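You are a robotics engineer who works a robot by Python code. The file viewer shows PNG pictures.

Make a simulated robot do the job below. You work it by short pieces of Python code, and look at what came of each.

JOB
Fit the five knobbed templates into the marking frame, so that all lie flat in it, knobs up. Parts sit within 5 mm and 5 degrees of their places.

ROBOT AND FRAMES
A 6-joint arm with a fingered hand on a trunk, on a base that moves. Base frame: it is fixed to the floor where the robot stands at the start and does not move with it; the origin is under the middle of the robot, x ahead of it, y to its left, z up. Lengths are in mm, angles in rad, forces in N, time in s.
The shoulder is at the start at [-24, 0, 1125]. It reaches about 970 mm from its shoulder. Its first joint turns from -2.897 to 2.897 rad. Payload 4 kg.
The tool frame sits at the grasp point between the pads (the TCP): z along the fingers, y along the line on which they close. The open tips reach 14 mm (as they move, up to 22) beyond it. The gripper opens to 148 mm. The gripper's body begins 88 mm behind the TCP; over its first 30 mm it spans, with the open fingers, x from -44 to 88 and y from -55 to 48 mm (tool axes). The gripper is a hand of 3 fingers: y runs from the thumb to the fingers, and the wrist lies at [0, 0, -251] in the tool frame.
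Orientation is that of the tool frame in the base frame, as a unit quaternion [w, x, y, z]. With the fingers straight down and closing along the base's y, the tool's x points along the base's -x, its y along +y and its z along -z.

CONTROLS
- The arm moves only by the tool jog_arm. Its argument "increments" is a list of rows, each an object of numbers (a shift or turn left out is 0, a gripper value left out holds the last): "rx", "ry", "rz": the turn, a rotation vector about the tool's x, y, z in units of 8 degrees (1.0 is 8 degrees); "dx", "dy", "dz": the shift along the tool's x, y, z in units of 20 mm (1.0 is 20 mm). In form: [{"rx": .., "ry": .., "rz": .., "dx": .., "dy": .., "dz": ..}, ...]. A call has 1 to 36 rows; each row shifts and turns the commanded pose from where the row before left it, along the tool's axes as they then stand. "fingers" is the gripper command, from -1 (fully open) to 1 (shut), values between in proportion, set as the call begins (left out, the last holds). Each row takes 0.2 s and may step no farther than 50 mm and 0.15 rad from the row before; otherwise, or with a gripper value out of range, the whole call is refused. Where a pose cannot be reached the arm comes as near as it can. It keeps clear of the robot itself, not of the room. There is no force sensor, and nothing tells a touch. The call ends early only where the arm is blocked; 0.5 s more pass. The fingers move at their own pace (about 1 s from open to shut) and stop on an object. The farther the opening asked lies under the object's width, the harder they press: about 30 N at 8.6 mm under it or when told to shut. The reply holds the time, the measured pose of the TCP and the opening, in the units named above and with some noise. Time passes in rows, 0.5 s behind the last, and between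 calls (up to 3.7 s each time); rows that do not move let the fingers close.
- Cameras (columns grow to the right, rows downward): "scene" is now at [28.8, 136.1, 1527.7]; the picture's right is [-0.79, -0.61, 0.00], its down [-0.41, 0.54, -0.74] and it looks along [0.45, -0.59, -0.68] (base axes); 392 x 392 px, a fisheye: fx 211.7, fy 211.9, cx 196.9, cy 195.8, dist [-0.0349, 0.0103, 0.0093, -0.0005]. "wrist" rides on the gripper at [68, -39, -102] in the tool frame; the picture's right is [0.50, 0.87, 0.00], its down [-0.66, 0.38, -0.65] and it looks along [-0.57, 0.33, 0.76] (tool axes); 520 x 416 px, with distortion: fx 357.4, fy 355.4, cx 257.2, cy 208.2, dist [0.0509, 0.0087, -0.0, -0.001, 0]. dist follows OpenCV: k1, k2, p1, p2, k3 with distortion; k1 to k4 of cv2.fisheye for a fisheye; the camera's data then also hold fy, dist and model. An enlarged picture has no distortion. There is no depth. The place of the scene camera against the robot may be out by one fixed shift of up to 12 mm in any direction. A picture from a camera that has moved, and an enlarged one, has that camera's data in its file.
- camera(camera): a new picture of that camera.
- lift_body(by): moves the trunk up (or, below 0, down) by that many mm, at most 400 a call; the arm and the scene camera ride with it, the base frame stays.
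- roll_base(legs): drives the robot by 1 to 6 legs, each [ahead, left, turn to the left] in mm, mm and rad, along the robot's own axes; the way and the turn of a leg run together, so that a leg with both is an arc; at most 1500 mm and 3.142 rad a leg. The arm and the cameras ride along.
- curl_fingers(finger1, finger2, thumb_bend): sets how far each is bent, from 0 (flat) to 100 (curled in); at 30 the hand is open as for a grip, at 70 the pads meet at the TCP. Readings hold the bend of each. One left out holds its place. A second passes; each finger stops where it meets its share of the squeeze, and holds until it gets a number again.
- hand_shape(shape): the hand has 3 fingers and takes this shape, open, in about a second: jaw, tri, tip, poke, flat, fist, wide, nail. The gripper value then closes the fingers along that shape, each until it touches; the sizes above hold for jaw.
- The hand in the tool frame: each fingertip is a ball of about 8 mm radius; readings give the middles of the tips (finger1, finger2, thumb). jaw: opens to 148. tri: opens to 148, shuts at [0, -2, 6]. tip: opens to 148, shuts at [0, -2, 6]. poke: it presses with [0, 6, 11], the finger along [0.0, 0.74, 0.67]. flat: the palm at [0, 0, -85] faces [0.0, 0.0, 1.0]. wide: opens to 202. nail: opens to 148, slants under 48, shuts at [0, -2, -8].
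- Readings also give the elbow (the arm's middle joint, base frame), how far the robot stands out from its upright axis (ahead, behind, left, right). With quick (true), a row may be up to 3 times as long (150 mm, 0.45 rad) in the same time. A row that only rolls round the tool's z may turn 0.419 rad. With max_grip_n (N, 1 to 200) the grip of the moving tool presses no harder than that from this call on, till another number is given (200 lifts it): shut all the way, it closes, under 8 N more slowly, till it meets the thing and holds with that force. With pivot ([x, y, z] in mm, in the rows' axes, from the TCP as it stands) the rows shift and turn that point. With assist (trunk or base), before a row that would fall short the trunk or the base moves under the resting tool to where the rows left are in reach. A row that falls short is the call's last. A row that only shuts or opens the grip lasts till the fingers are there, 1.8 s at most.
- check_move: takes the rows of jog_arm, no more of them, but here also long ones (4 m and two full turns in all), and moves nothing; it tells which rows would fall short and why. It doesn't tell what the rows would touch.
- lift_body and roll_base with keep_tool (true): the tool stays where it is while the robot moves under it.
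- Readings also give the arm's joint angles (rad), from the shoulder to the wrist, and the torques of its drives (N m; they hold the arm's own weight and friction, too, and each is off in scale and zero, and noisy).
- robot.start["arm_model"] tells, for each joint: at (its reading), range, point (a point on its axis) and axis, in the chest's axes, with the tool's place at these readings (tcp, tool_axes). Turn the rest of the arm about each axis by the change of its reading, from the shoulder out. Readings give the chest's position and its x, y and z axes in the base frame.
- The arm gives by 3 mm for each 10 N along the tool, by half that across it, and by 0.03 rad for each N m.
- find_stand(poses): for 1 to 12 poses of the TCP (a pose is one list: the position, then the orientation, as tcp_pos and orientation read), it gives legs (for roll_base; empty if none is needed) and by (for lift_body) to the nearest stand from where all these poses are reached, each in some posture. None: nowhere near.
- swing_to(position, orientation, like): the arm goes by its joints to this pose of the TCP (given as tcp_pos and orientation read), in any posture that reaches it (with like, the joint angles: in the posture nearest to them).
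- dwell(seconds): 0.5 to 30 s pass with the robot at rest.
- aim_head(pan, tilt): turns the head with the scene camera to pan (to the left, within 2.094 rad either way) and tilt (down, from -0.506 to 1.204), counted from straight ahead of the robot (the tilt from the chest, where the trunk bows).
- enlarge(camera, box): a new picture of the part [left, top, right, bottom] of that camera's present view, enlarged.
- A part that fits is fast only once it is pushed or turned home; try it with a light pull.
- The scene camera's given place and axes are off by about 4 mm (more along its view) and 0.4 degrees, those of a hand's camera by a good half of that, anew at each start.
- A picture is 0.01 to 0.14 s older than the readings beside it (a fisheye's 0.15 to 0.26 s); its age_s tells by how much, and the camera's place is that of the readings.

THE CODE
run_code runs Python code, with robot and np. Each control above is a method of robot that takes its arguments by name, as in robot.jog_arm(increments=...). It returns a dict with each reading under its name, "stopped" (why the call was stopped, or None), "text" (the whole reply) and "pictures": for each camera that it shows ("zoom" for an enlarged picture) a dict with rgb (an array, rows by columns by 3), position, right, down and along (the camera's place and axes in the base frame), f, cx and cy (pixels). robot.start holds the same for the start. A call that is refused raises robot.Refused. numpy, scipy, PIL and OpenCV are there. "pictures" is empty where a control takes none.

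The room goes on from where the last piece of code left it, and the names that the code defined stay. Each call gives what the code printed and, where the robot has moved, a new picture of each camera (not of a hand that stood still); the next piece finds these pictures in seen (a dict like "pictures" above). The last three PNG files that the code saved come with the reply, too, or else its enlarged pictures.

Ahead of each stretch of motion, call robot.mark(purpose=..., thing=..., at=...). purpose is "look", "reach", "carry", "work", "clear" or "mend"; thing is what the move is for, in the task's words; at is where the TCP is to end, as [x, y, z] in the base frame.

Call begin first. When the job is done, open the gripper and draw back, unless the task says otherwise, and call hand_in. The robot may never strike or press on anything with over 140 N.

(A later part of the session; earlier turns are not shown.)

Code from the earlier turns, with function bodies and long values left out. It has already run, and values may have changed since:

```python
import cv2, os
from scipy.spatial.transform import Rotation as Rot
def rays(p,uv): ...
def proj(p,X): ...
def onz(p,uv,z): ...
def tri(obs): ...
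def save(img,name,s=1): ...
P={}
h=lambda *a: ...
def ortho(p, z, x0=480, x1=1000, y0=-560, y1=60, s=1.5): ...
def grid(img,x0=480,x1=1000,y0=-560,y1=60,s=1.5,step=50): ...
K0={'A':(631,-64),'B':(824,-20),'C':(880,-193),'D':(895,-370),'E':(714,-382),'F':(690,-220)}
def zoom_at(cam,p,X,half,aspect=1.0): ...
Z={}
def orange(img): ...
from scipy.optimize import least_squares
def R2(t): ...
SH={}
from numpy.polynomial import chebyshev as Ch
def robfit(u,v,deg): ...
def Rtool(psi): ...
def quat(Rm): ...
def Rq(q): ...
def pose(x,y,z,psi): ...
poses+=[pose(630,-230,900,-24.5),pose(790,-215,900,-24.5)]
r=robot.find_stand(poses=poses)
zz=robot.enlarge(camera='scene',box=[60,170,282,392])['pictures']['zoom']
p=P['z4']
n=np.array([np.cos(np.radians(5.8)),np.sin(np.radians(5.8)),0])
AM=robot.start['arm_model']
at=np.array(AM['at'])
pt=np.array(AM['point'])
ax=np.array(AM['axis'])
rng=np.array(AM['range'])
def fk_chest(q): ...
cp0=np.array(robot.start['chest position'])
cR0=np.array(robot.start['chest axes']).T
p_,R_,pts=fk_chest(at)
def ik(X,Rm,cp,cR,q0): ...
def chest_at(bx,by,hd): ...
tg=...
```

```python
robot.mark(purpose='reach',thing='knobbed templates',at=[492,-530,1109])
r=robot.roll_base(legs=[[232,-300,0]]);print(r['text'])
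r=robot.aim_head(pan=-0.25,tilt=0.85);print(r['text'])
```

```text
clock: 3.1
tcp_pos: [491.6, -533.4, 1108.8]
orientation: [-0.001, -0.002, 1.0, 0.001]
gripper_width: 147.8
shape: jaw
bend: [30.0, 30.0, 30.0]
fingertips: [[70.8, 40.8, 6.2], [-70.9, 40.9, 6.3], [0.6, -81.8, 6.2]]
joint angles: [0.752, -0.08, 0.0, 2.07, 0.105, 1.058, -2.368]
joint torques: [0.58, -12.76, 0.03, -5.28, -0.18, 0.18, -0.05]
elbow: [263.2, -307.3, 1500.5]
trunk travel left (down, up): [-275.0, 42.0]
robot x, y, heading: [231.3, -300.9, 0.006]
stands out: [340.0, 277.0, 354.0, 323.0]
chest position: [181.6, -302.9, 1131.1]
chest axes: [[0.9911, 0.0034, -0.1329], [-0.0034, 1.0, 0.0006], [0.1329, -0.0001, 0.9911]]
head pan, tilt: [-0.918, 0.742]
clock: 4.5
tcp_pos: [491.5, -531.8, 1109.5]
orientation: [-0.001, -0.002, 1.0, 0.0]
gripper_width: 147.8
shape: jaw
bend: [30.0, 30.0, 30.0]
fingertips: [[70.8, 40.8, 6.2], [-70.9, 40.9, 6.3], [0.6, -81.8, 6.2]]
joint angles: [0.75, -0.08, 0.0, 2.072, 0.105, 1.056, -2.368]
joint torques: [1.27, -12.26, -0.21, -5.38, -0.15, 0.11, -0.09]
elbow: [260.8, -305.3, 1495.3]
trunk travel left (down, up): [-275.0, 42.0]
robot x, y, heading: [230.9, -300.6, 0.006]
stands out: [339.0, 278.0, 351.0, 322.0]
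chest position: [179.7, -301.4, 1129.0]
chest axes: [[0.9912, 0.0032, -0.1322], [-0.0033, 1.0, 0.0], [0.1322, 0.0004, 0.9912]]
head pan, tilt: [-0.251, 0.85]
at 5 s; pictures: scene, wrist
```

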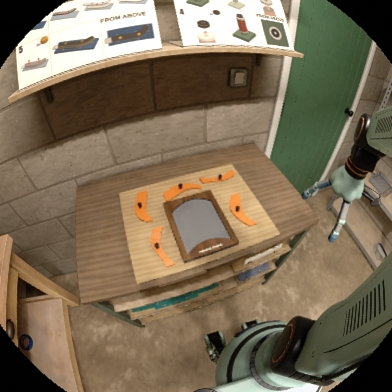

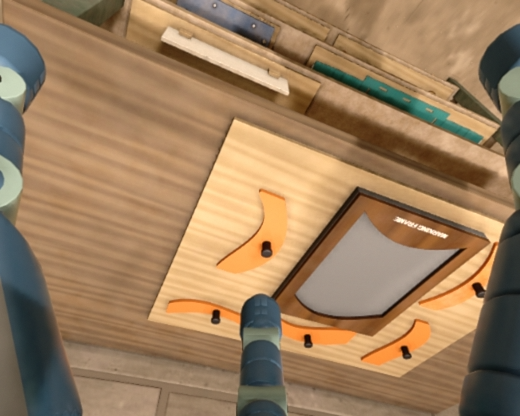

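```python
P['s1']=seen['scene'];P['w1']=seen['wrist']
for k in('s1','w1'):print({a:b for a,b in P[k].items() if a!='rgb'})
Z1={};W1={}
for k,(x,y) in K0.items():
    Z1[k]=zoom_at('scene',P['s1'],[x,y,885],32.5 if k!='F' else 42)
for k,(x,y) in K0.items():
    W1[k]=zoom_at('wrist',P['w1'],[x,y,885],55 if k!='F' else 90)
t=[Z1[k]['rgb'] for k in K0];save(np.vstack([np.hstack(t[:3]),np.hstack(t[3:])]),'a.png',1.3)
t=[W1[k]['rgb'] for k in K0];save(np.vstack([np.hstack(t[:3]),np.hstack(t[3:])]),'b.png')
print(np.array([W1[k]['position'] for k in K0]),np.array([W1[k]['along'] for k in K0])*100)
print(np.array([Z1[k]['position'] for k in K0]),np.array([Z1[k]['along'] for k in K0])*100)
```

```text
{'position': array([ 289.4, -113.5, 1517.9]), 'right': array([-0.25, -0.97,  0.  ]), 'down': array([-0.73,  0.18, -0.66]), 'along': array([ 0.64, -0.16, -0.75]), 'f': 211.7, 'cx': 196.9, 'cy': 195.8, 'fy': 211.9, 'dist': array([-0.03,  0.01,  0.01, -0.  ]), 'model': 'fisheye', 'age_s': 0.246}
{'position': array([ 422.8, -571.7, 1211.7]), 'right': array([-0.5 ,  0.86, -0.  ]), 'down': array([0.65, 0.38, 0.65]), 'along': array([ 0.56,  0.33, -0.76]), 'f': 357.4, 'cx': 257.2, 'cy': 208.2, 'fy': 355.4, 'dist': array([ 0.05,  0.01, -0.  , -0.  ,  0.  ]), 'model': 'radial', 'age_s': 0.018}
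[[ 422.8 -571.7 1211.7]
 [ 422.8 -571.7 1211.7]
 [ 422.8 -571.7 1211.7]
 [ 422.8 -571.7 1211.7]
 [ 422.8 -571.7 1211.7]
 [ 422.8 -571.7 1211.7]] [[ 56.49  32.65 -75.78]
 [ 56.49  32.65 -75.78]
 [ 56.49  32.65 -75.78]
 [ 56.49  32.65 -75.78]
 [ 56.49  32.65 -75.78]
 [ 56.49  32.65 -75.78]]
[[ 289.4 -113.5 1517.9]
 [ 289.4 -113.5 1517.9]
 [ 289.4 -113.5 1517.9]
 [ 289.4 -113.5 1517.9]
 [ 289.4 -113.5 1517.9]
 [ 289.4 -113.5 1517.9]] [[ 63.96 -16.22 -75.14]
 [ 63.96 -16.22 -75.14]
 [ 63.96 -16.22 -75.14]
 [ 63.96 -16.22 -75.14]
 [ 63.96 -16.22 -75.14]
 [ 63.96 -16.22 -75.14]]
at 5 s; pictures: a.png, b.png
```

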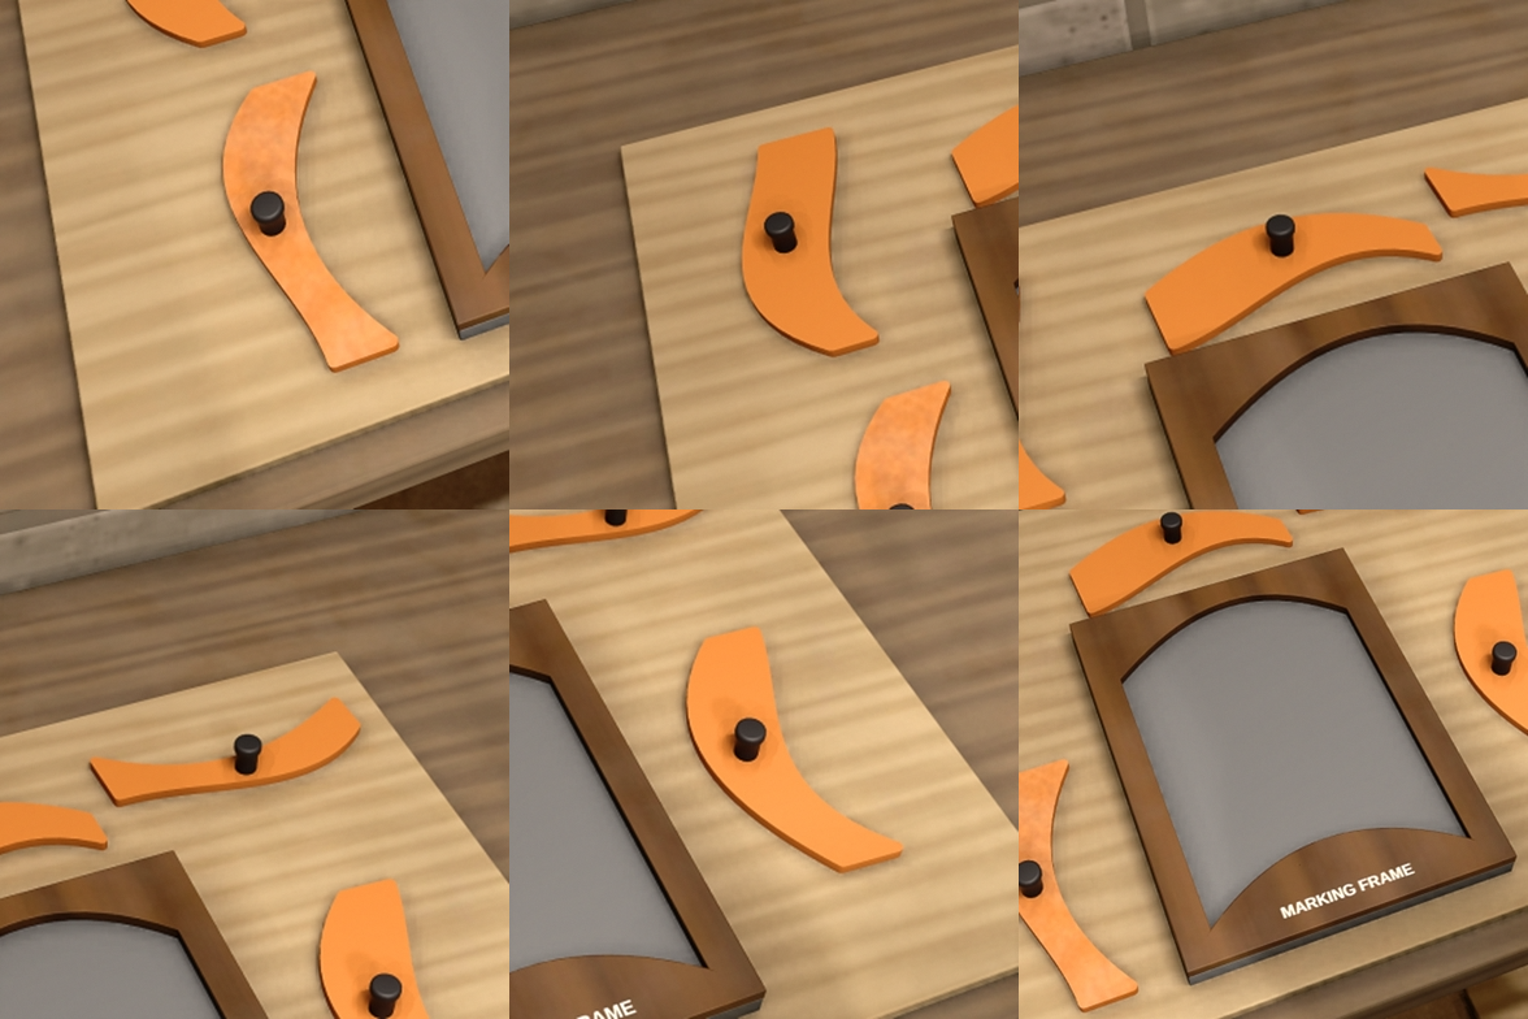

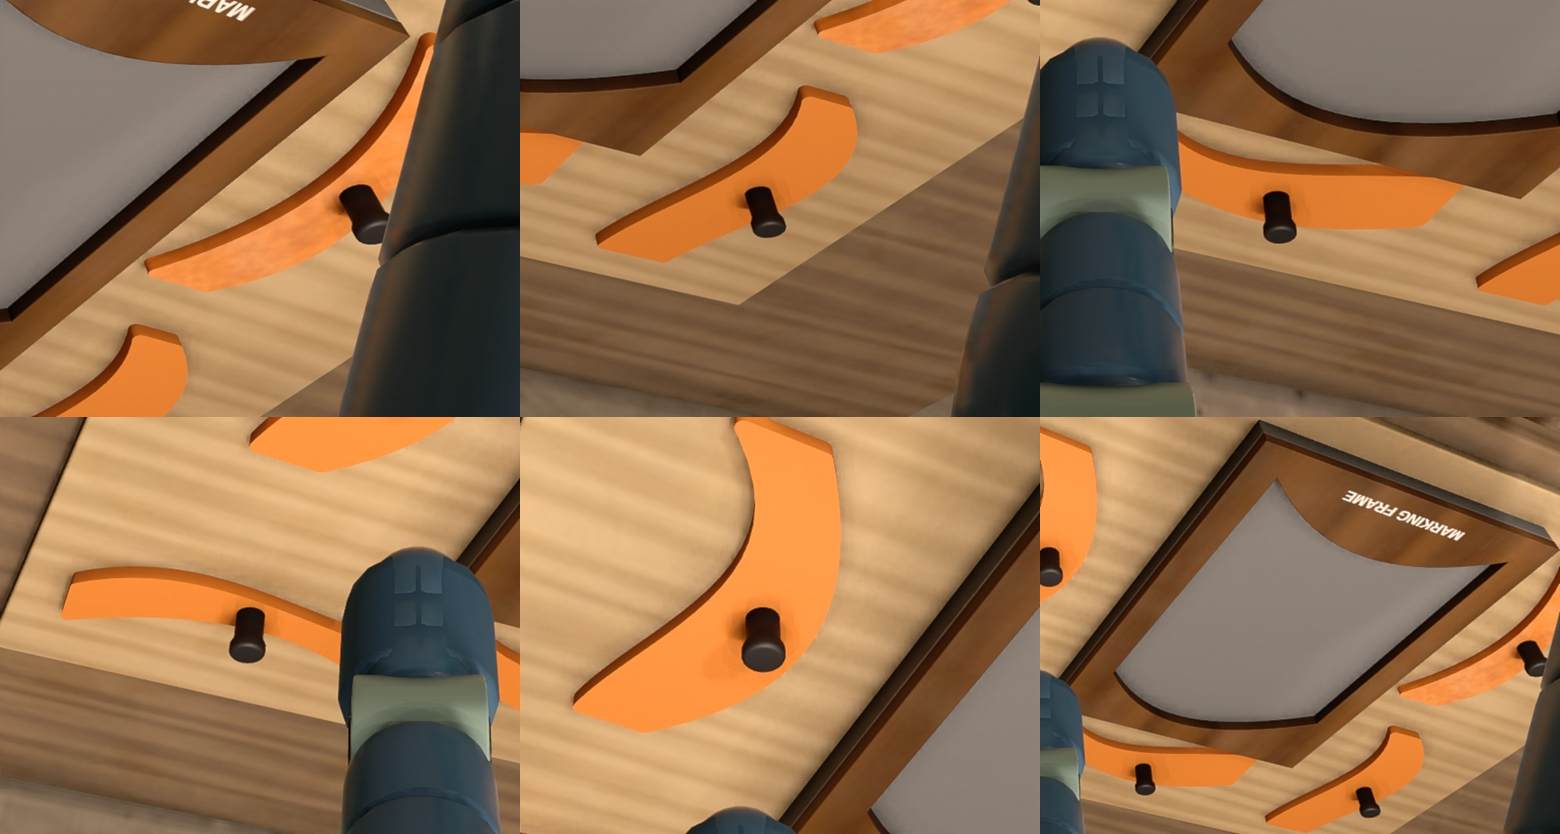

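```python
def s13(u,v,i): return np.array([(u+.5)/1.3-.5-392*(i%3),(v+.5)/1.3-.5-392*(i//3)])
def wv(u,v,i): return np.array([u-520*(i%3),v-416*(i//3)])
obs={
'kA':[(P['z1'],h(513,531)),(P['z3'],h(794,453)),(Z1['A'],s13(267,206,0)),(W1['A'],wv(371,230,0))],
'kB':[(P['z1'],h(178,387)),(P['z3'],h(693,679)),(Z1['B'],s13(779,224,1)),(W1['B'],wv(769,229,1))],
'kC':[(P['z1'],h(447,143)),(P['z3'],h(293,642)),(Z1['C'],s13(1280,224,2)),(W1['C'],wv(1280,233,2))],
'kD':[(P['z2'],h(299,219)),(Z1['D'],s13(247,744,3)),(W1['D'],wv(247,652,3))],
'kE':[(P['z2'],h(570,345)),(Z1['E'],s13(750,730,4)),(W1['E'],wv(763,656,4))],
'Ffl':[(P['z1'],h(384,297)),(P['z3'],h(523,609)),(Z1['F'],s13(1070,625,5)),(W1['F'],wv(1291,767,5))],
'Fnr':[(P['z2'],h(717,528)),(P['z3'],h(99,110)),(Z1['F'],s13(1516,857,5)),(W1['F'],wv(1261,433,5))],
'Inr':[(P['z2'],h(650,539)),(P['z3'],h(158,168)),(Z1['F'],s13(1472,837,5)),(W1['F'],wv(1276,477,5))],
'Inl':[(P['z3'],h(630,293)),(Z1['F'],s13(1211,930,5)),(W1['F'],wv(1508,562,5))],
'Ifr':[(P['z2'],h(333,396)),(P['z3'],h(117,461)),(Z1['F'],s13(1347,608,5)),(W1['F'],wv(1113,677,5))],
'Ifl':[(P['z1'],h(495,316)),(P['z3'],h(510,541)),(Z1['F'],s13(1120,679,5)),(W1['F'],wv(1317,723,5))],
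}
for k,o in obs.items():
    X,e=tri(o); ws=[a for a in o if a[0]['position'][2]<1300]; ss=[a for a in o if a[0]['position'][2]>1300]
    print(k,X,np.array(e),'wrist',tri(ws)[0] if len(ws)>1 else None,'scene',tri(ss)[0] if len(ss)>1 else None)
```

```text
kA [643.03 -62.46 888.36] [2.99 4.46 1.48 2.24] wrist [648.66 -55.33 883.38] scene [644.02 -64.09 886.57]
kB [833.36 -19.3  891.38] [2.33 4.88 2.33 1.98] wrist [841.48 -11.04 885.87] scene [835.92 -21.03 889.62]
kC [ 892.06 -195.1   892.25] [3.27 6.07 3.97 1.77] wrist [ 902.53 -188.1   885.13] scene [ 898.37 -199.04  888.16]
kD [ 901.96 -372.44  895.16] [1.94 2.77 1.14] wrist None scene [ 909.57 -376.39  889.26]
kE [ 722.35 -384.51  893.44] [2.53 2.09 0.59] wrist None scene [ 728.35 -388.94  886.22]
Ffl [ 819.67 -111.41  886.13] [3.1  5.78 2.21 2.39] wrist [ 829.6  -103.16  879.36] scene [ 821.12 -113.6   885.14]
Fnr [ 587.22 -337.69  883.42] [4.15 7.28 1.26 3.07] wrist [ 593.88 -333.28  876.36] scene [ 586.39 -340.26  883.15]
Inr [ 603.57 -315.2   886.01] [3.51 6.31 2.78 2.09] wrist [ 609.88 -310.38  879.65] scene [ 607.27 -320.99  879.24]
Inl [ 587.79 -154.97  884.19] [3.74 2.62 1.8 ] wrist [ 591.54 -150.65  880.55] scene None
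Ifr [ 786.08 -294.38  888.48] [4.36 6.62 2.98 2.9 ] wrist [ 798.28 -288.2   880.35] scene [ 792.32 -300.24  881.39]
Ifl [ 765.93 -136.32  886.39] [3.09 5.18 2.69 2.01] wrist [ 773.23 -129.61  880.66] scene [ 769.24 -138.88  883.4 ]
at 5 s; pictures: none, as the robot has not moved
```

```python
from scipy.interpolate import CubicSpline, PchipInterpolator
LAST={'r':r}
def cur():
    r=LAST['r']; return np.array(r['tcp_pos'],float),Rq(r['orientation'])
def psi_of(Rm): return np.degrees(np.arctan2(-Rm[0,1],Rm[1,1]))
def rows_from(poses):
    rows=[]
    for (p0,R0),(p1,R1) in zip(poses[:-1],poses[1:]):
        d=R0.T@(p1-p0)/20; w=np.degrees(Rot.from_matrix(R0.T@R1).as_rotvec())/8
        rows.append(dict(dx=float(d[0]),dy=float(d[1]),dz=float(d[2]),rx=float(w[0]),ry=float(w[1]),rz=float(w[2])))
    return rows
CMD={'p':np.array([491.5,-531.8,1109.5]),'psi':0.2,'tilt':np.zeros(3)}
def Rcmd(psi,tilt): return Rot.from_rotvec(tilt).as_matrix()@Rtool(psi)
def plan(wps,vmax=32,wmax=7.5,nmin=2,tilt=None):
    # wps: [x,y,z,psi] ; one flowing path with soft start and stop
    W=np.array([np.r_[CMD['p'],CMD['psi']]]+[list(w) for w in wps],float)
    seg=np.maximum(np.linalg.norm(np.diff(W[:,:3],axis=0),axis=1)/vmax,abs(np.diff(W[:,3]))/wmax)+1e-6
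    s=np.r_[0,np.cumsum(seg)]; f=PchipInterpolator(s,W)
    ss=np.linspace(0,s[-1],400); Q=f(ss)
    c=np.r_[0,np.cumsum(np.maximum(np.linalg.norm(np.diff(Q[:,:3],axis=0),axis=1)/vmax,abs(np.diff(Q[:,3]))/wmax)+1e-9)]
    n=max(nmin,int(np.ceil(c[-1]+1.5)))
    v=np.minimum(1,np.minimum(np.arange(n)+1,n-np.arange(n))/2.5); e=np.r_[0,np.cumsum(v)]/v.sum()
    Q=f(np.interp(e*c[-1],c,ss))
    t1=CMD['tilt'] if tilt is None else np.array(tilt,float)
    poses=[(q[:3],Rcmd(q[3],CMD['tilt']+(t1-CMD['tilt'])*ee)) for q,ee in zip(Q,e)]
    return rows_from(poses),Q,t1
LOG=[]
def go(wps,vmax=32,wmax=7.5,nmin=2,tilt=None,hold=0,**kw):
    rows,Q,t1=plan(wps,vmax,wmax,nmin,tilt)
    rows+= [dict(dx=0.)]*hold
    r=robot.jog_arm(increments=rows,**kw); LAST['r']=r
    CMD['p']=Q[-1,:3].copy();CMD['psi']=Q[-1,3];CMD['tilt']=t1
    rep(r,len(rows)); return r
def rep(r,n=0):
    p,Rm=cur(); LOG.append((dict(CMD),r))
    print('rows',n,'stopped',r['stopped'],'| tcp',p,'psi %.2f'%psi_of(Rm),'zaxis',Rm[:2,2]*1000,'| cmd',CMD['p'],round(CMD['psi'],2),'| w',r['gripper_width'],'q',r['joint angles'],'trunk',r['trunk travel left (down, up)'])
    print('   tips',r['fingertips'],'torq',r['joint torques'])
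rows,Q,_=plan([[625,-345,1010,28]]);print(Q);print(robot.check_move(increments=rows)['text'])
robot.mark(purpose='reach',thing='knobbed template (near left)',at=[625,-345,1010])
r=go([[625,-345,1010,28]])
print(r['text'],r['pictures'].keys())
```

```text
[[ 491.5  -531.8  1109.5     0.2 ]
 [ 497.86 -522.9  1104.76    1.52]
 [ 510.57 -505.11 1095.29    4.17]
 [ 526.46 -482.88 1083.44    7.48]
 [ 542.36 -460.64 1071.6    10.79]
 [ 558.25 -438.4  1059.75   14.1 ]
 [ 574.14 -416.16 1047.9    17.41]
 [ 590.04 -393.92 1036.06   20.72]
 [ 605.93 -371.69 1024.21   24.03]
 [ 618.64 -353.9  1014.74   26.68]
 [ 625.   -345.   1010.     28.  ]]
every row is in reach
fingertips at the last pose, as now bent (base frame): [[543.0, -343.0, 1005.0], [668.0, -276.0, 1005.0], [663.0, -418.0, 1005.0]]
rows 10 stopped None | tcp [ 625.7 -346.2 1010.5] psi 27.77 zaxis [-0.96  3.88] | cmd [ 625. -345. 1010.] 28.0 | w 147.8 q [0.117, 0.157, 0.0, 2.047, 0.026, 0.808, -2.185] trunk [-275.0, 42.0]
   tips [[70.8, 40.8, 6.2], [-70.9, 40.9, 6.3], [0.6, -81.8, 6.2]] torq [0.66, -17.93, 0.14, -4.46, -0.09, 0.12, -0.06]
clock: 7.6
tcp_pos: [625.7, -346.2, 1010.5]
orientation: [0.0, -0.24, 0.971, 0.002]
gripper_width: 147.8
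shape: jaw
bend: [30.0, 30.0, 30.0]
fingertips: [[70.8, 40.8, 6.2], [-70.9, 40.9, 6.3], [0.6, -81.8, 6.2]]
joint angles: [0.117, 0.157, 0.0, 2.047, 0.026, 0.808, -2.185]
joint torques: [0.66, -17.93, 0.14, -4.46, -0.09, 0.12, -0.06]
elbow: [352.2, -313.2, 1472.4]
joints allow a turn about the tool's z of: [5.061, -0.698]
trunk travel left (down, up): [-275.0, 42.0]
robot x, y, heading: [230.9, -300.6, 0.006]
stands out: [447.0, 278.0, 351.0, 260.0]
chest position: [179.7, -301.5, 1129.0]
chest axes: [[0.9912, 0.0032, -0.1322], [-0.0033, 1.0, 0.0], [0.1322, 0.0004, 0.9912]]
head pan, tilt: [-0.251, 0.85] dict_keys([])
at 8 s; pictures: scene, wrist
```

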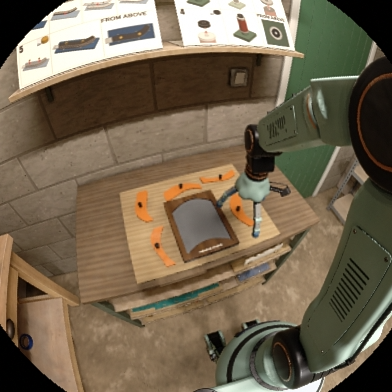

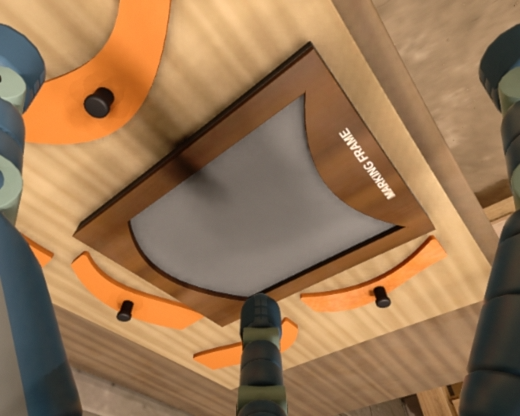

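```python
def hires(cam='wrist',box=(0,0,520,416),nx=3,ny=3):
    x0,y0,x1,y1=box; ts=[]
    w=(x1-x0)/nx;hh=(y1-y0)/ny
    Wd,Hd=(520,416) if cam=='wrist' else (392,392)
    for j in range(ny):
        for i in range(nx):
            b=[max(0,x0+i*w-.07*w),max(0,y0+j*hh-.07*hh),min(Wd,x0+(i+1)*w+.07*w),min(Hd,y0+(j+1)*hh+.07*hh)]
            ts.append(robot.enlarge(camera=cam,box=[float(a) for a in b])['pictures']['zoom'])
    f=float(np.median([t['f'] for t in ts]))
    ext=np.array([[(-t['cx'])/t['f'],(-t['cy'])/t['f'],(t['rgb'].shape[1]-1-t['cx'])/t['f'],(t['rgb'].shape[0]-1-t['cy'])/t['f']] for t in ts])
    a0,b0=ext[:,:2].min(0);a1,b1=ext[:,2:].max(0)
    Wn=int((a1-a0)*f);Hn=int((b1-b0)*f);cx=-a0*f;cy=-b0*f
    acc=np.zeros((Hn,Wn,3));wt=np.zeros((Hn,Wn))
    for t in ts:
        s=f/t['f'];M=np.array([[s,0,cx-s*t['cx']],[0,s,cy-s*t['cy']]])
        H,W=t['rgb'].shape[:2]
        wm=np.minimum.outer(np.minimum(np.arange(H),np.arange(H)[::-1]),np.minimum(np.arange(W),np.arange(W)[::-1])).astype(np.float32)
        wm=np.clip(wm-1,0,30)
        ww=cv2.warpAffine(wm,M,(Wn,Hn));acc+=cv2.warpAffine(t['rgb'],M,(Wn,Hn),flags=cv2.INTER_CUBIC,borderMode=cv2.BORDER_REPLICATE)*ww[...,None];wt+=ww
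    out={k:ts[0][k] for k in('position','right','down','along')}
    out.update(rgb=(acc/np.maximum(wt,1e-6)[...,None]).astype(np.uint8),f=f,cx=cx,cy=cy,r=LAST['r'],cmd=dict(CMD))
    return out
P['w2']=seen['wrist'];P['s2']=seen['scene']
H2=hires();save(H2['rgb'],'a.png');print(H2['f'],H2['rgb'].shape,H2['position'],P['w2']['position'])
for i in range(3):
    rr=robot.camera(camera='wrist');print(rr['text'][:200],rr['pictures']['wrist']['position'],rr['pictures']['wrist']['along']*100)
```

```text
945.8 (1093, 1363, 3) [ 584.  -412.9 1111.6] [ 584.  -412.9 1111.6]
taken [ 584.  -412.9 1111.6] [ 34.78  55.46 -75.6 ]
taken [ 584.  -412.9 1111.6] [ 34.78  55.46 -75.6 ]
taken [ 584.  -412.9 1111.6] [ 34.78  55.46 -75.6 ]
at 8 s; pictures: a.png
```

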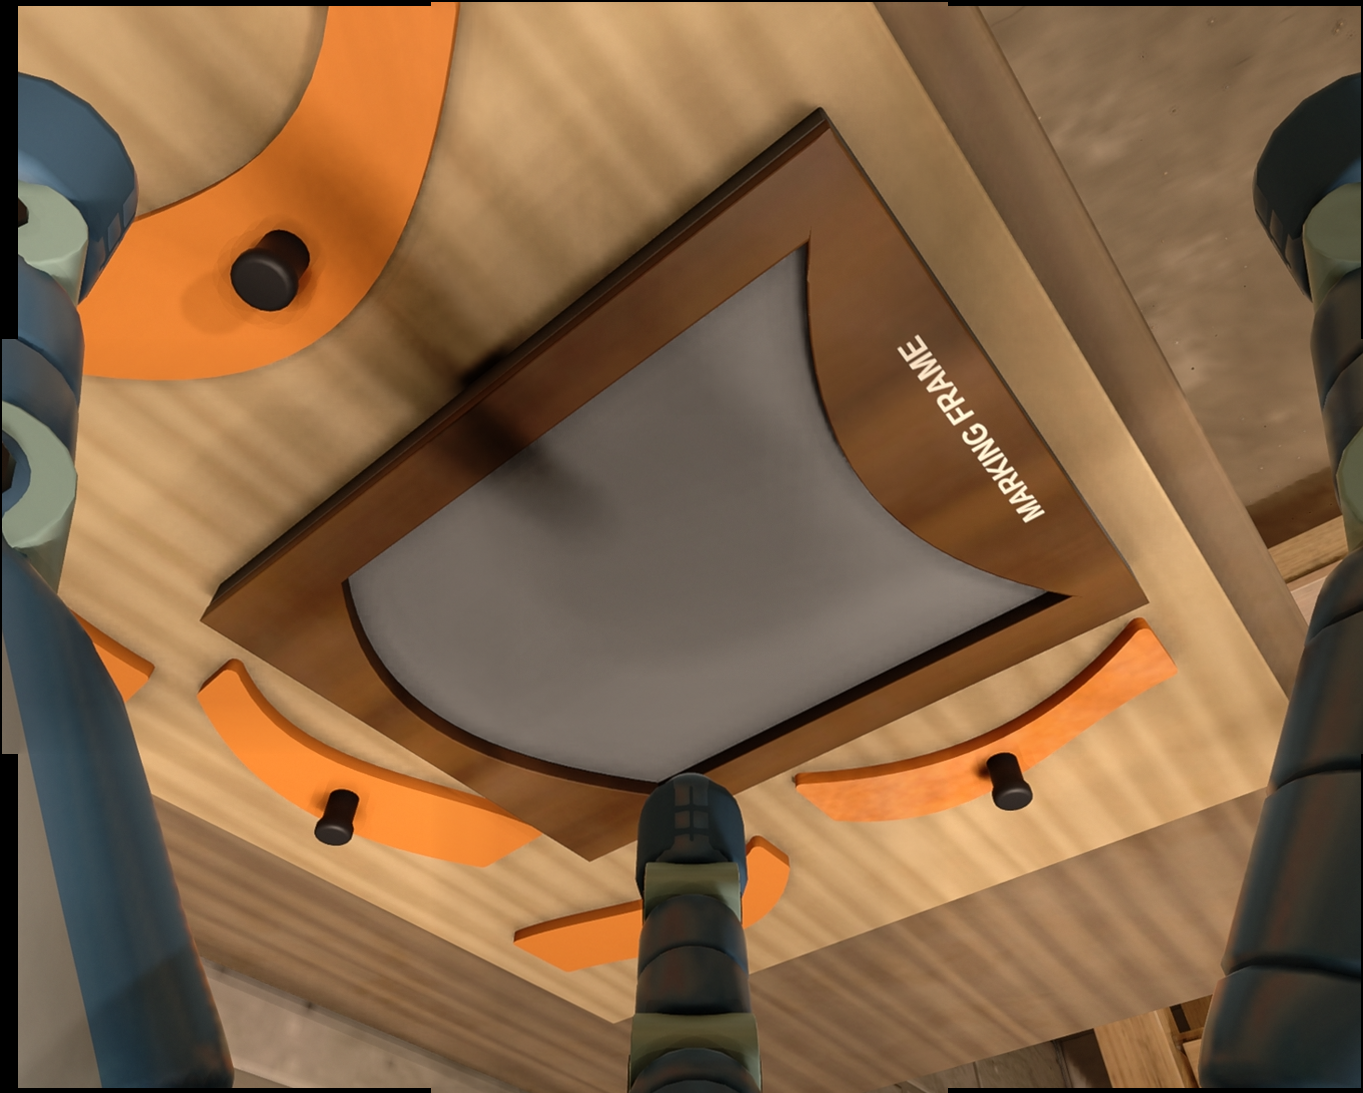

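```python
obs['kA'].append((H2,(1012,796)));obs['kC'].append((H2,(333,832)));obs['kE'].append((H2,(263,279)))
obs['Ffl'].append((H2,(590,861)));obs['Fnr'].append((H2,(829,124)));obs['Inr'].append((H2,(810,231)));obs['Inl'].append((H2,(1074,597)));obs['Ifr'].append((H2,(341,584)))
obs['Ffr']=[(P['z2'],h(280,337)),(Z1['F'],s13(1344,547,5)),(H2,(200,620))]
obs['Fnl']=[(P['z3'],h(699,270)),(Z1['F'],s13(1187,974,5)),(H2,(1150,603))]
obs['board_fl']=[(P['z3'],h(771,750)),(Z1['B'],s13(621,147,1)),(W1['B'],wv(739,304,1)),(H2,(615,1023))]
def vkey(p): return tuple(np.round(p['position'],1))
def camR(p):
    M=np.array([p['right'],p['down'],p['along']]).T; u,_,vt=np.linalg.svd(M); return u@vt
def adj(p,mount,noise=np.zeros(6)):
    q=dict(p);M=camR(p)
    q['position']=p['position']+M@mount[:3]+noise[:3]
    M=Rot.from_rotvec(noise[3:]/1000).as_matrix()@M@Rot.from_rotvec(mount[3:6]/1000).as_matrix()
    q['right'],q['down'],q['along']=M.T
    return q
def bundle(obs):
    views=sorted({vkey(p) for o in obs.values() for p,_ in o}); names=list(obs)
    X0=np.array([tri(obs[k])[0] for k in names])
    def f(x):
        mw=x[:6];ms=x[6:12];N=x[12:12+6*len(views)].reshape(-1,6);X=x[12+6*len(views):].reshape(-1,3)
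        res=[mw/[2,2,2.5,3,3,3],ms/[7,7,8,5,5,5],(N/[.6,.6,.6,2,2,2]).ravel()]
        for k,Xk in zip(names,X):
            for p,uv in obs[k]:
                q=adj(p,ms if p['position'][2]>1400 else mw,N[views.index(vkey(p))])
                res.append((proj(q,Xk)[0]-uv)/1.0)
        return np.concatenate(res)
    s=least_squares(f,np.r_[np.zeros(12+6*len(views)),X0.ravel()],loss='soft_l1',f_scale=2)
    C=np.sqrt(np.diag(np.linalg.inv(s.jac.T@s.jac)))
    x=s.x;print('mw',x[:6],C[:6],'ms',x[6:12]);N=x[12:12+6*len(views)].reshape(-1,6)
    for v,n_ in zip(views,N):print(np.array(v),n_)
    X=x[12+6*len(views):].reshape(-1,3)
    for k,Xk,c in zip(names,X,C[12+6*len(views):].reshape(-1,3)):print(k,Xk,c)
    print('rms',np.sqrt(np.mean(s.fun[12+6*len(views):]**2)))
    return x[:6],x[6:12],dict(zip(views,N)),dict(zip(names,X))
MW,MS,NV,XP=bundle(obs)
```

```text
mw [-0.3  -0.27 -1.33  1.27 -2.67  2.25] [1.63 1.8  2.19 2.31 2.53 2.31] ms [-0.84 -0.57  7.75 -2.25 -5.32  0.33]
[  28.8  136.1 1527.7] [ 0.08  0.21  0.04  1.02 -1.24  1.85]
[ 189.3 -270.2 1212.3] [-0.33 -0.41 -0.05 -1.61  0.61 -2.6 ]
[ 289.4 -113.5 1517.9] [ 0.09 -0.22 -0.08 -1.04  0.56 -1.08]
[ 422.8 -571.7 1211.7] [ 0.08  0.11  0.01  1.4   0.29 -0.11]
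[ 584.  -412.9 1111.6] [ 0.06  0.3   0.07 -0.01 -0.59  0.88]
kA [646.95 -61.17 885.71] [1.81 1.71 2.63]
kB [838.67 -17.86 887.81] [2.41 1.94 2.88]
kC [ 898.63 -194.07  887.36] [2.57 1.99 2.86]
kD [ 910.9  -370.04  888.14] [2.81 2.12 2.98]
kE [ 728.79 -381.67  887.38] [2.09 1.94 2.74]
Ffl [ 825.42 -110.09  882.11] [2.28 1.91 2.8 ]
Fnr [ 591.68 -336.08  879.76] [1.71 1.83 2.53]
Inr [ 607.54 -315.15  881.31] [1.71 1.84 2.53]
Inl [ 590.42 -154.88  881.85] [1.7  1.71 2.54]
Ifr [ 792.96 -293.68  883.43] [2.23 1.95 2.77]
Ifl [ 771.04 -135.05  882.54] [2.19 1.85 2.77]
Ffr [ 846.69 -307.32  882.99] [2.56 2.01 2.89]
Fnl [ 569.37 -137.12  880.59] [1.7  1.7  2.56]
board_fl [941.42  72.37 863.45] [3.08 2.45 3.25]
rms 0.904598316096816
at 8 s; pictures: none, as the robot has not moved
```

```python
robot.mark(purpose='reach',thing='knobbed template (near left)',at=[647,-61,925])
r=go([[643,-120,965,60],[647,-61,925,66.2]],fingers=0.4)
H3=hires();save(H3['rgb'],'a.png')
```

```text
rows 11 stopped None | tcp [646.6 -61.  926.6] psi 66.43 zaxis [-3.86  2.25] | cmd [647. -61. 925.] 66.2 | w 42.7 q [-0.51, 0.489, 0.0, 1.82, -0.094, 0.723, -2.149] trunk [-275.0, 42.0]
   tips [[25.8, 14.8, 6.0], [-26.0, 14.3, 6.4], [0.5, -30.0, 6.1]] torq [0.15, -25.13, 0.16, -4.16, -0.09, 0.08, -0.15]
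at 11 s; pictures: scene, wrist, a.png
```

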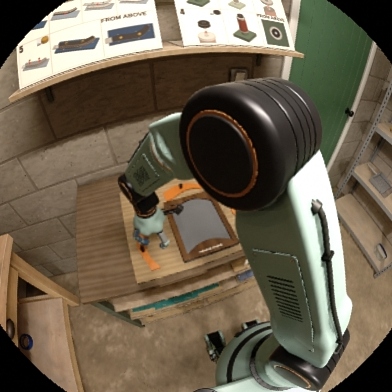

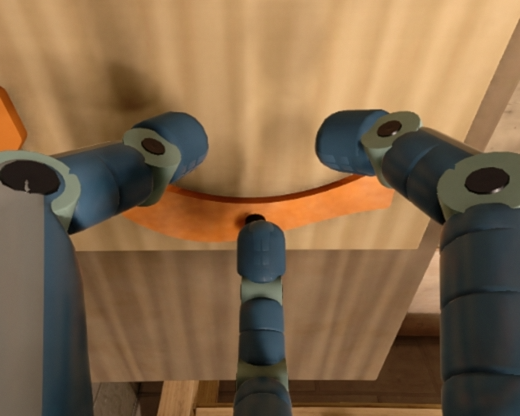

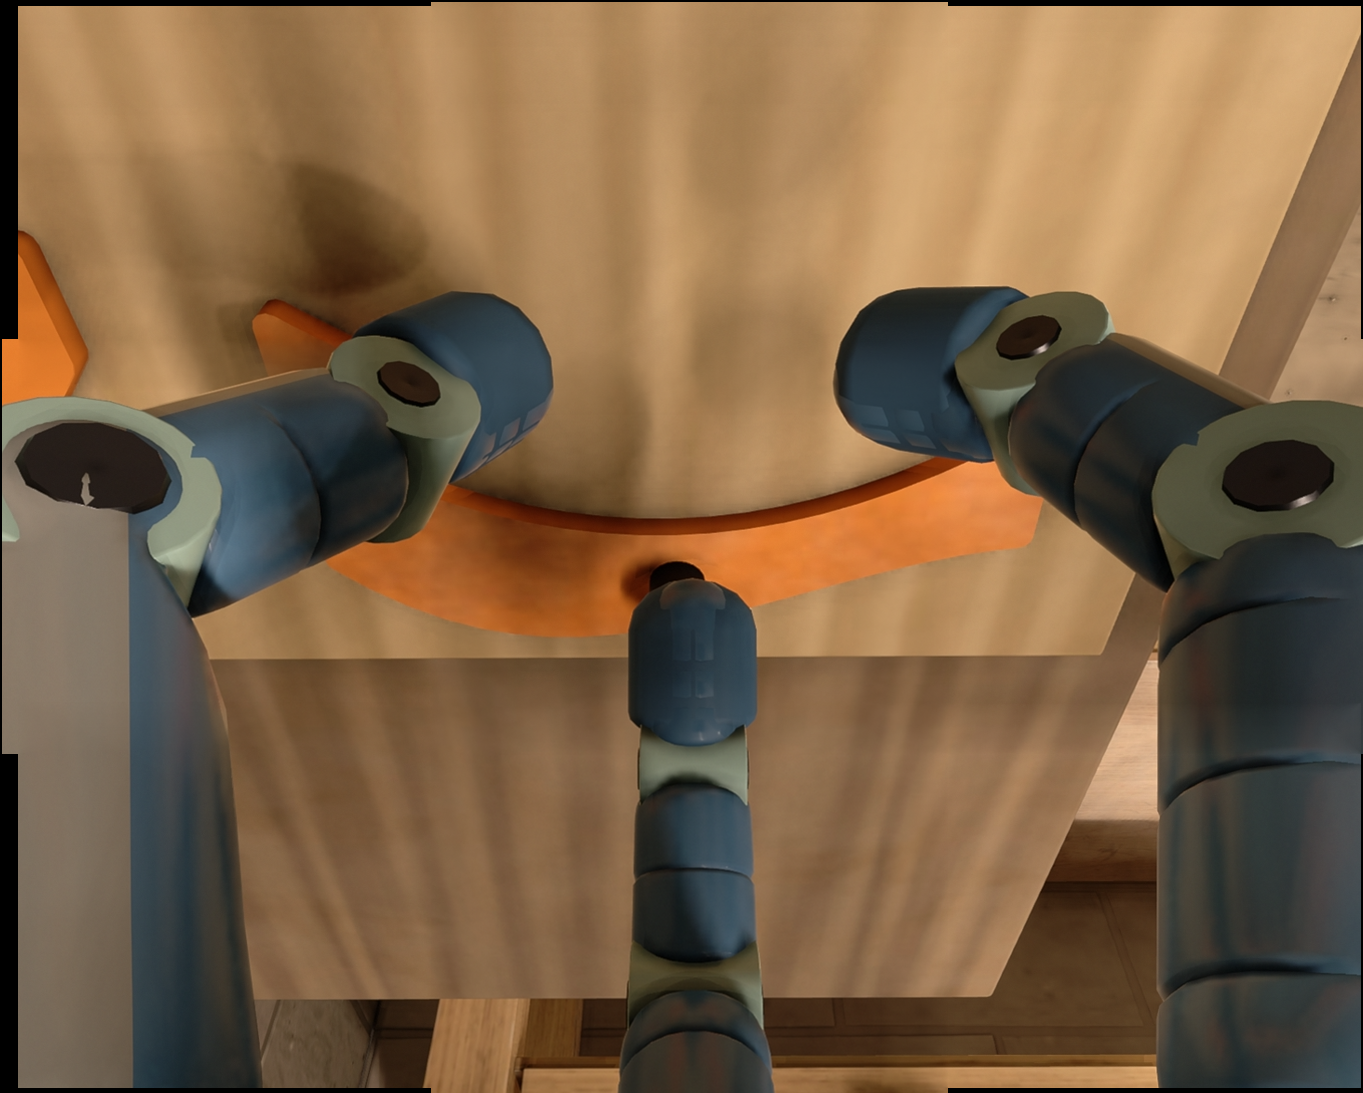

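```python
def pin(p,X):
    c=(X-p['position'])@np.array([p['right'],p['down'],p['along']]).T
    return c[:,:2]/c[:,2:]*p['f']+[p['cx'],p['cy']]
NS=36
def outline(L,lo,up,m=4.0,ns=NS,ne=8,me=4.0):
    # local (v,u) points and outward normals
    u=np.linspace(-1,1,ns)*(L/2-m);t=u/78
    vl=Ch.chebval(t,lo);vu=Ch.chebval(t,up);dl=Ch.chebval(t,Ch.chebder(lo))/78;du=Ch.chebval(t,Ch.chebder(up))/78
    pts=[np.c_[vl,u],np.c_[vu,u]];nr=[np.c_[-np.ones(ns),dl],np.c_[np.ones(ns),-du]]
    for sg in(-1,1):
        a=Ch.chebval(sg*L/156,lo)+me;b=Ch.chebval(sg*L/156,up)-me
        pts.append(np.c_[np.linspace(a,b,ne),np.full(ne,sg*L/2)]);nr.append(np.tile([0,sg],(ne,1)))
    nr=np.vstack(nr);return np.vstack(pts),nr/np.linalg.norm(nr,axis=1,keepdims=True)
def to3(pt,nr,x,y,th,z):
    Rr=R2(th);return np.c_[pt@Rr.T+[x,y],np.full(len(pt),z)],np.c_[nr@Rr.T,np.zeros(len(nr))]
def feat(p):
    if 'F' not in p:
        im=cv2.GaussianBlur(p['rgb'].astype(np.float32),(0,0),0.8);p['F']=im
    return p['F']
def sample(im,uv):
    return cv2.remap(im,uv[...,0].astype(np.float32),uv[...,1].astype(np.float32),cv2.INTER_LINEAR,borderMode=cv2.BORDER_CONSTANT)
def is_or(c): # template colour
    return ((c[...,0]-c[...,1])/(c[...,0]+1)>0.27)&((c[...,0]-c[...,2])/(c[...,0]+1)>0.52)&(c[...,0]>120)
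def is_bad(c): # finger, knob, outside
    return (c[...,0]<c[...,1]*1.04)|(c.max(-1)<12)
def find_edges(p,q,X,N,rng_mm,kind):
    # returns index, found uv, image normal
    uv=pin(q,X);T=np.cross(N,[0,0,1.]);t2=pin(q,X+T*.5)-uv;n2=np.c_[t2[:,1],-t2[:,0]];n2/=np.linalg.norm(n2,axis=1,keepdims=True)
    o=pin(q,X+N)-uv;sc=(o*n2).sum(1);n2*=np.sign(sc)[:,None];sc=abs(sc)
    im=feat(p);H,W=im.shape[:2]
    Rr=max(2.5,float(np.median(sc))*rng_mm);s=np.arange(-Rr-4,Rr+4.01,.25)
    tt=t2/np.linalg.norm(t2,axis=1,keepdims=True)
    G=uv[:,None]+s[None,:,None]*n2[:,None]
    C=sum(sample(im,G+k*tt[:,None]) for k in(-2,-1,0,1,2))/5
    g=(C[:,4:]-C[:,:-4]);sm=s[2:-2]
    if kind=='top_sil': e=-( g[...,0]-g[...,2]*1.0)   # orange to background
    elif kind=='top_side': e=-(g[...,0]+g[...,1])/2
    elif kind=='bot': e=(g[...,1]+g[...,2])/2
    elif kind=='grey': e=-g[...,2]  # along N: grey to brown
    elif kind=='dark2brown': e=g[...,0]
    elif kind=='brown2board': e=g[...,1]
    else: e=np.linalg.norm(g,axis=2)
    e=np.where(abs(sm)[None]<=Rr,e,-1e9);j=e.argmax(1);i=np.arange(len(X));em=e[i,j]
    jm=np.clip(j,1,len(sm)-2);a,b,c=e[i,jm-1],e[i,jm],e[i,jm+1];ok=(a>-1e8)&(c>-1e8)&(em>4)
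    off=sm[jm]+.25*np.clip(.5*(a-c)/np.minimum(a-2*b+c,-1e-6),-1,1)
    f=uv+off[:,None]*n2
    ci=sample(im,(f-3*n2)[None])[0];co=sample(im,(f+3*n2)[None])[0]
    ok&=(f[:,0]>6)&(f[:,0]<W-7)&(f[:,1]>6)&(f[:,1]<H-7)&~is_bad(ci)&~is_bad(co)
    if kind in('top_sil','top_side'): ok&=is_or(ci)
    if kind=='top_sil': ok&=(co.max(1)>60)
    if kind=='bot': ok&=(ci[:,0]-ci[:,1])/(ci[:,0]+1)>0.3
    return i[ok],f[ok],n2[ok],sc[ok]
# initial values from the first traces, moved to the adjusted heights
G={'mw':MW.copy(),'ms':MS.copy(),'z':np.array([868.5,5.0]),'Fz':np.array([881.7,6.0])}
for k in 'ACDBE':
    S=SH[k];G['p'+k]=np.r_[XP['k'+k][:2],S['th']];G['s'+k]=np.r_[159.5,S['lo'][:5]*1.01,S['up'][:5]*1.01]
G['pF']=np.r_[(XP['Inr']+XP['Inl']+XP['Ifr']+XP['Ifl'])[:2]/4,np.radians(6.4)]
q=(np.array([XP[k][:2] for k in('Inr','Inl','Ifr','Ifl','Fnr','Fnl','Ffr','Ffl')])-G['pF'][:2])@R2(G['pF'][2]);print(q)
G['sF']=np.r_[161,-76.5,-1.4,-14.5,-.16,0, 109,-1.8,-17.6,1.3,0]
G['oF']=np.array([-110.,146.,100.,-100.])
G['oF']=np.array([q[4:6,0].mean(),q[6:8,0].mean(),q[[5,7],1].mean(),q[[4,6],1].mean()])
for v,n_ in NV.items(): G[v]=n_.copy()
PICS=[(Z[k],k) for k in K0]+[(Z1[k],k) for k in K0]+[(W1[k],k) for k in K0]+[(P['z3'],'ABCF'),(H2,'ABCEF'),(H3,'A')]
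def camq(p,G):
    v=vkey(p)
    if v not in G: G[v]=np.zeros(6)
    return adj({k:p[k] for k in('position','right','down','along','f','cx','cy')},G['ms'] if p['position'][2]>1400 else G['mw'],G[v])
def model(k,G):
    s=G['s'+k]
    if k!='F':
        pt_,nr=outline(s[0],s[1:6],s[6:11]);X,N=to3(pt_,nr,*G['p'+k],G['z'][0])
        return np.vstack([X,X-[0,0,G['z'][1]]]),np.vstack([N,N])
    pt_,nr=outline(s[0],s[1:6],s[6:11],m=8,ne=30,me=12);X,N=to3(pt_,nr,*G['pF'],G['Fz'][0])
    v0,v1,u0,u1=G['oF'];a=np.linspace(.05,.95,20);o=np.ones(20)
    po=np.vstack([np.c_[v0*o,u1+(u0-u1)*a],np.c_[v1*o,u1+(u0-u1)*a],np.c_[v0+(v1-v0)*a,u0*o],np.c_[v0+(v1-v0)*a,u1*o]]);no=np.repeat([[-1,0],[1,0],[0,1],[0,-1]],20,axis=0)
    Xo,No=to3(po,no,*G['pF'],G['Fz'][0])
    return np.vstack([X,X-[0,0,G['Fz'][1]],Xo]),np.vstack([N,N,No])
def kinds(k,X,N,cam):
    d=cam-X;face=(d*N).sum(1)/abs(d[:,2]);n=len(X)
    K=np.full(n,'',dtype=object)
    if k!='F':
        top=np.arange(n)<n//2
        K[top&(face<-0.02)]='top_sil';K[top&(face>0.3)]='top_side';K[~top&(face>0.3)]='bot'
    else:
        m=(n-80)//2;i=np.arange(n)
        K[(i<m)&(face>0.02)]='grey';K[(i<m)&(face<-0.3)]='dark2brown';K[(i>=m)&(i<2*m)&(face<-0.3)]='grey';K[(i>=2*m)&(face<-0.02)]='brown2board'
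    return K
def measure(p,k,G,rng_mm):
    q=camq(p,G);X,N=model(k,G);K=kinds(k,X,N,q['position']);out=[]
    for kd in set(K)-{''}:
        idx=np.where(K==kd)[0];i,f,n2,sc=find_edges(p,q,X[idx],N[idx],rng_mm,kd);out.append((idx[i],f,n2,sc))
    return [np.concatenate(a) for a in zip(*out)]
def overlay(p,ks,G,meas=None):
    im=p['rgb'].copy();q=camq(p,G)
    for k in ks:
        X,N=model(k,G);K=kinds(k,X,N,q['position'])
        for uv in pin(q,X[K!='']): cv2.circle(im,(int(round(uv[0]*16)),int(round(uv[1]*16))),20,(0,255,255),-1,cv2.LINE_AA,4)
    return im
save(overlay(H2,'ABCEF',G),'a.png');save(overlay(H3,'A',G),'b.png')
```

```text
[[ -92.52  -80.65]
 [ -91.67   80.53]
 [  94.14  -79.98]
 [  90.04   80.1 ]
 [-110.61  -99.68]
 [-110.6   100.52]
 [ 146.02  -99.53]
 [ 146.87   98.84]]
at 11 s; pictures: a.png, b.png
```

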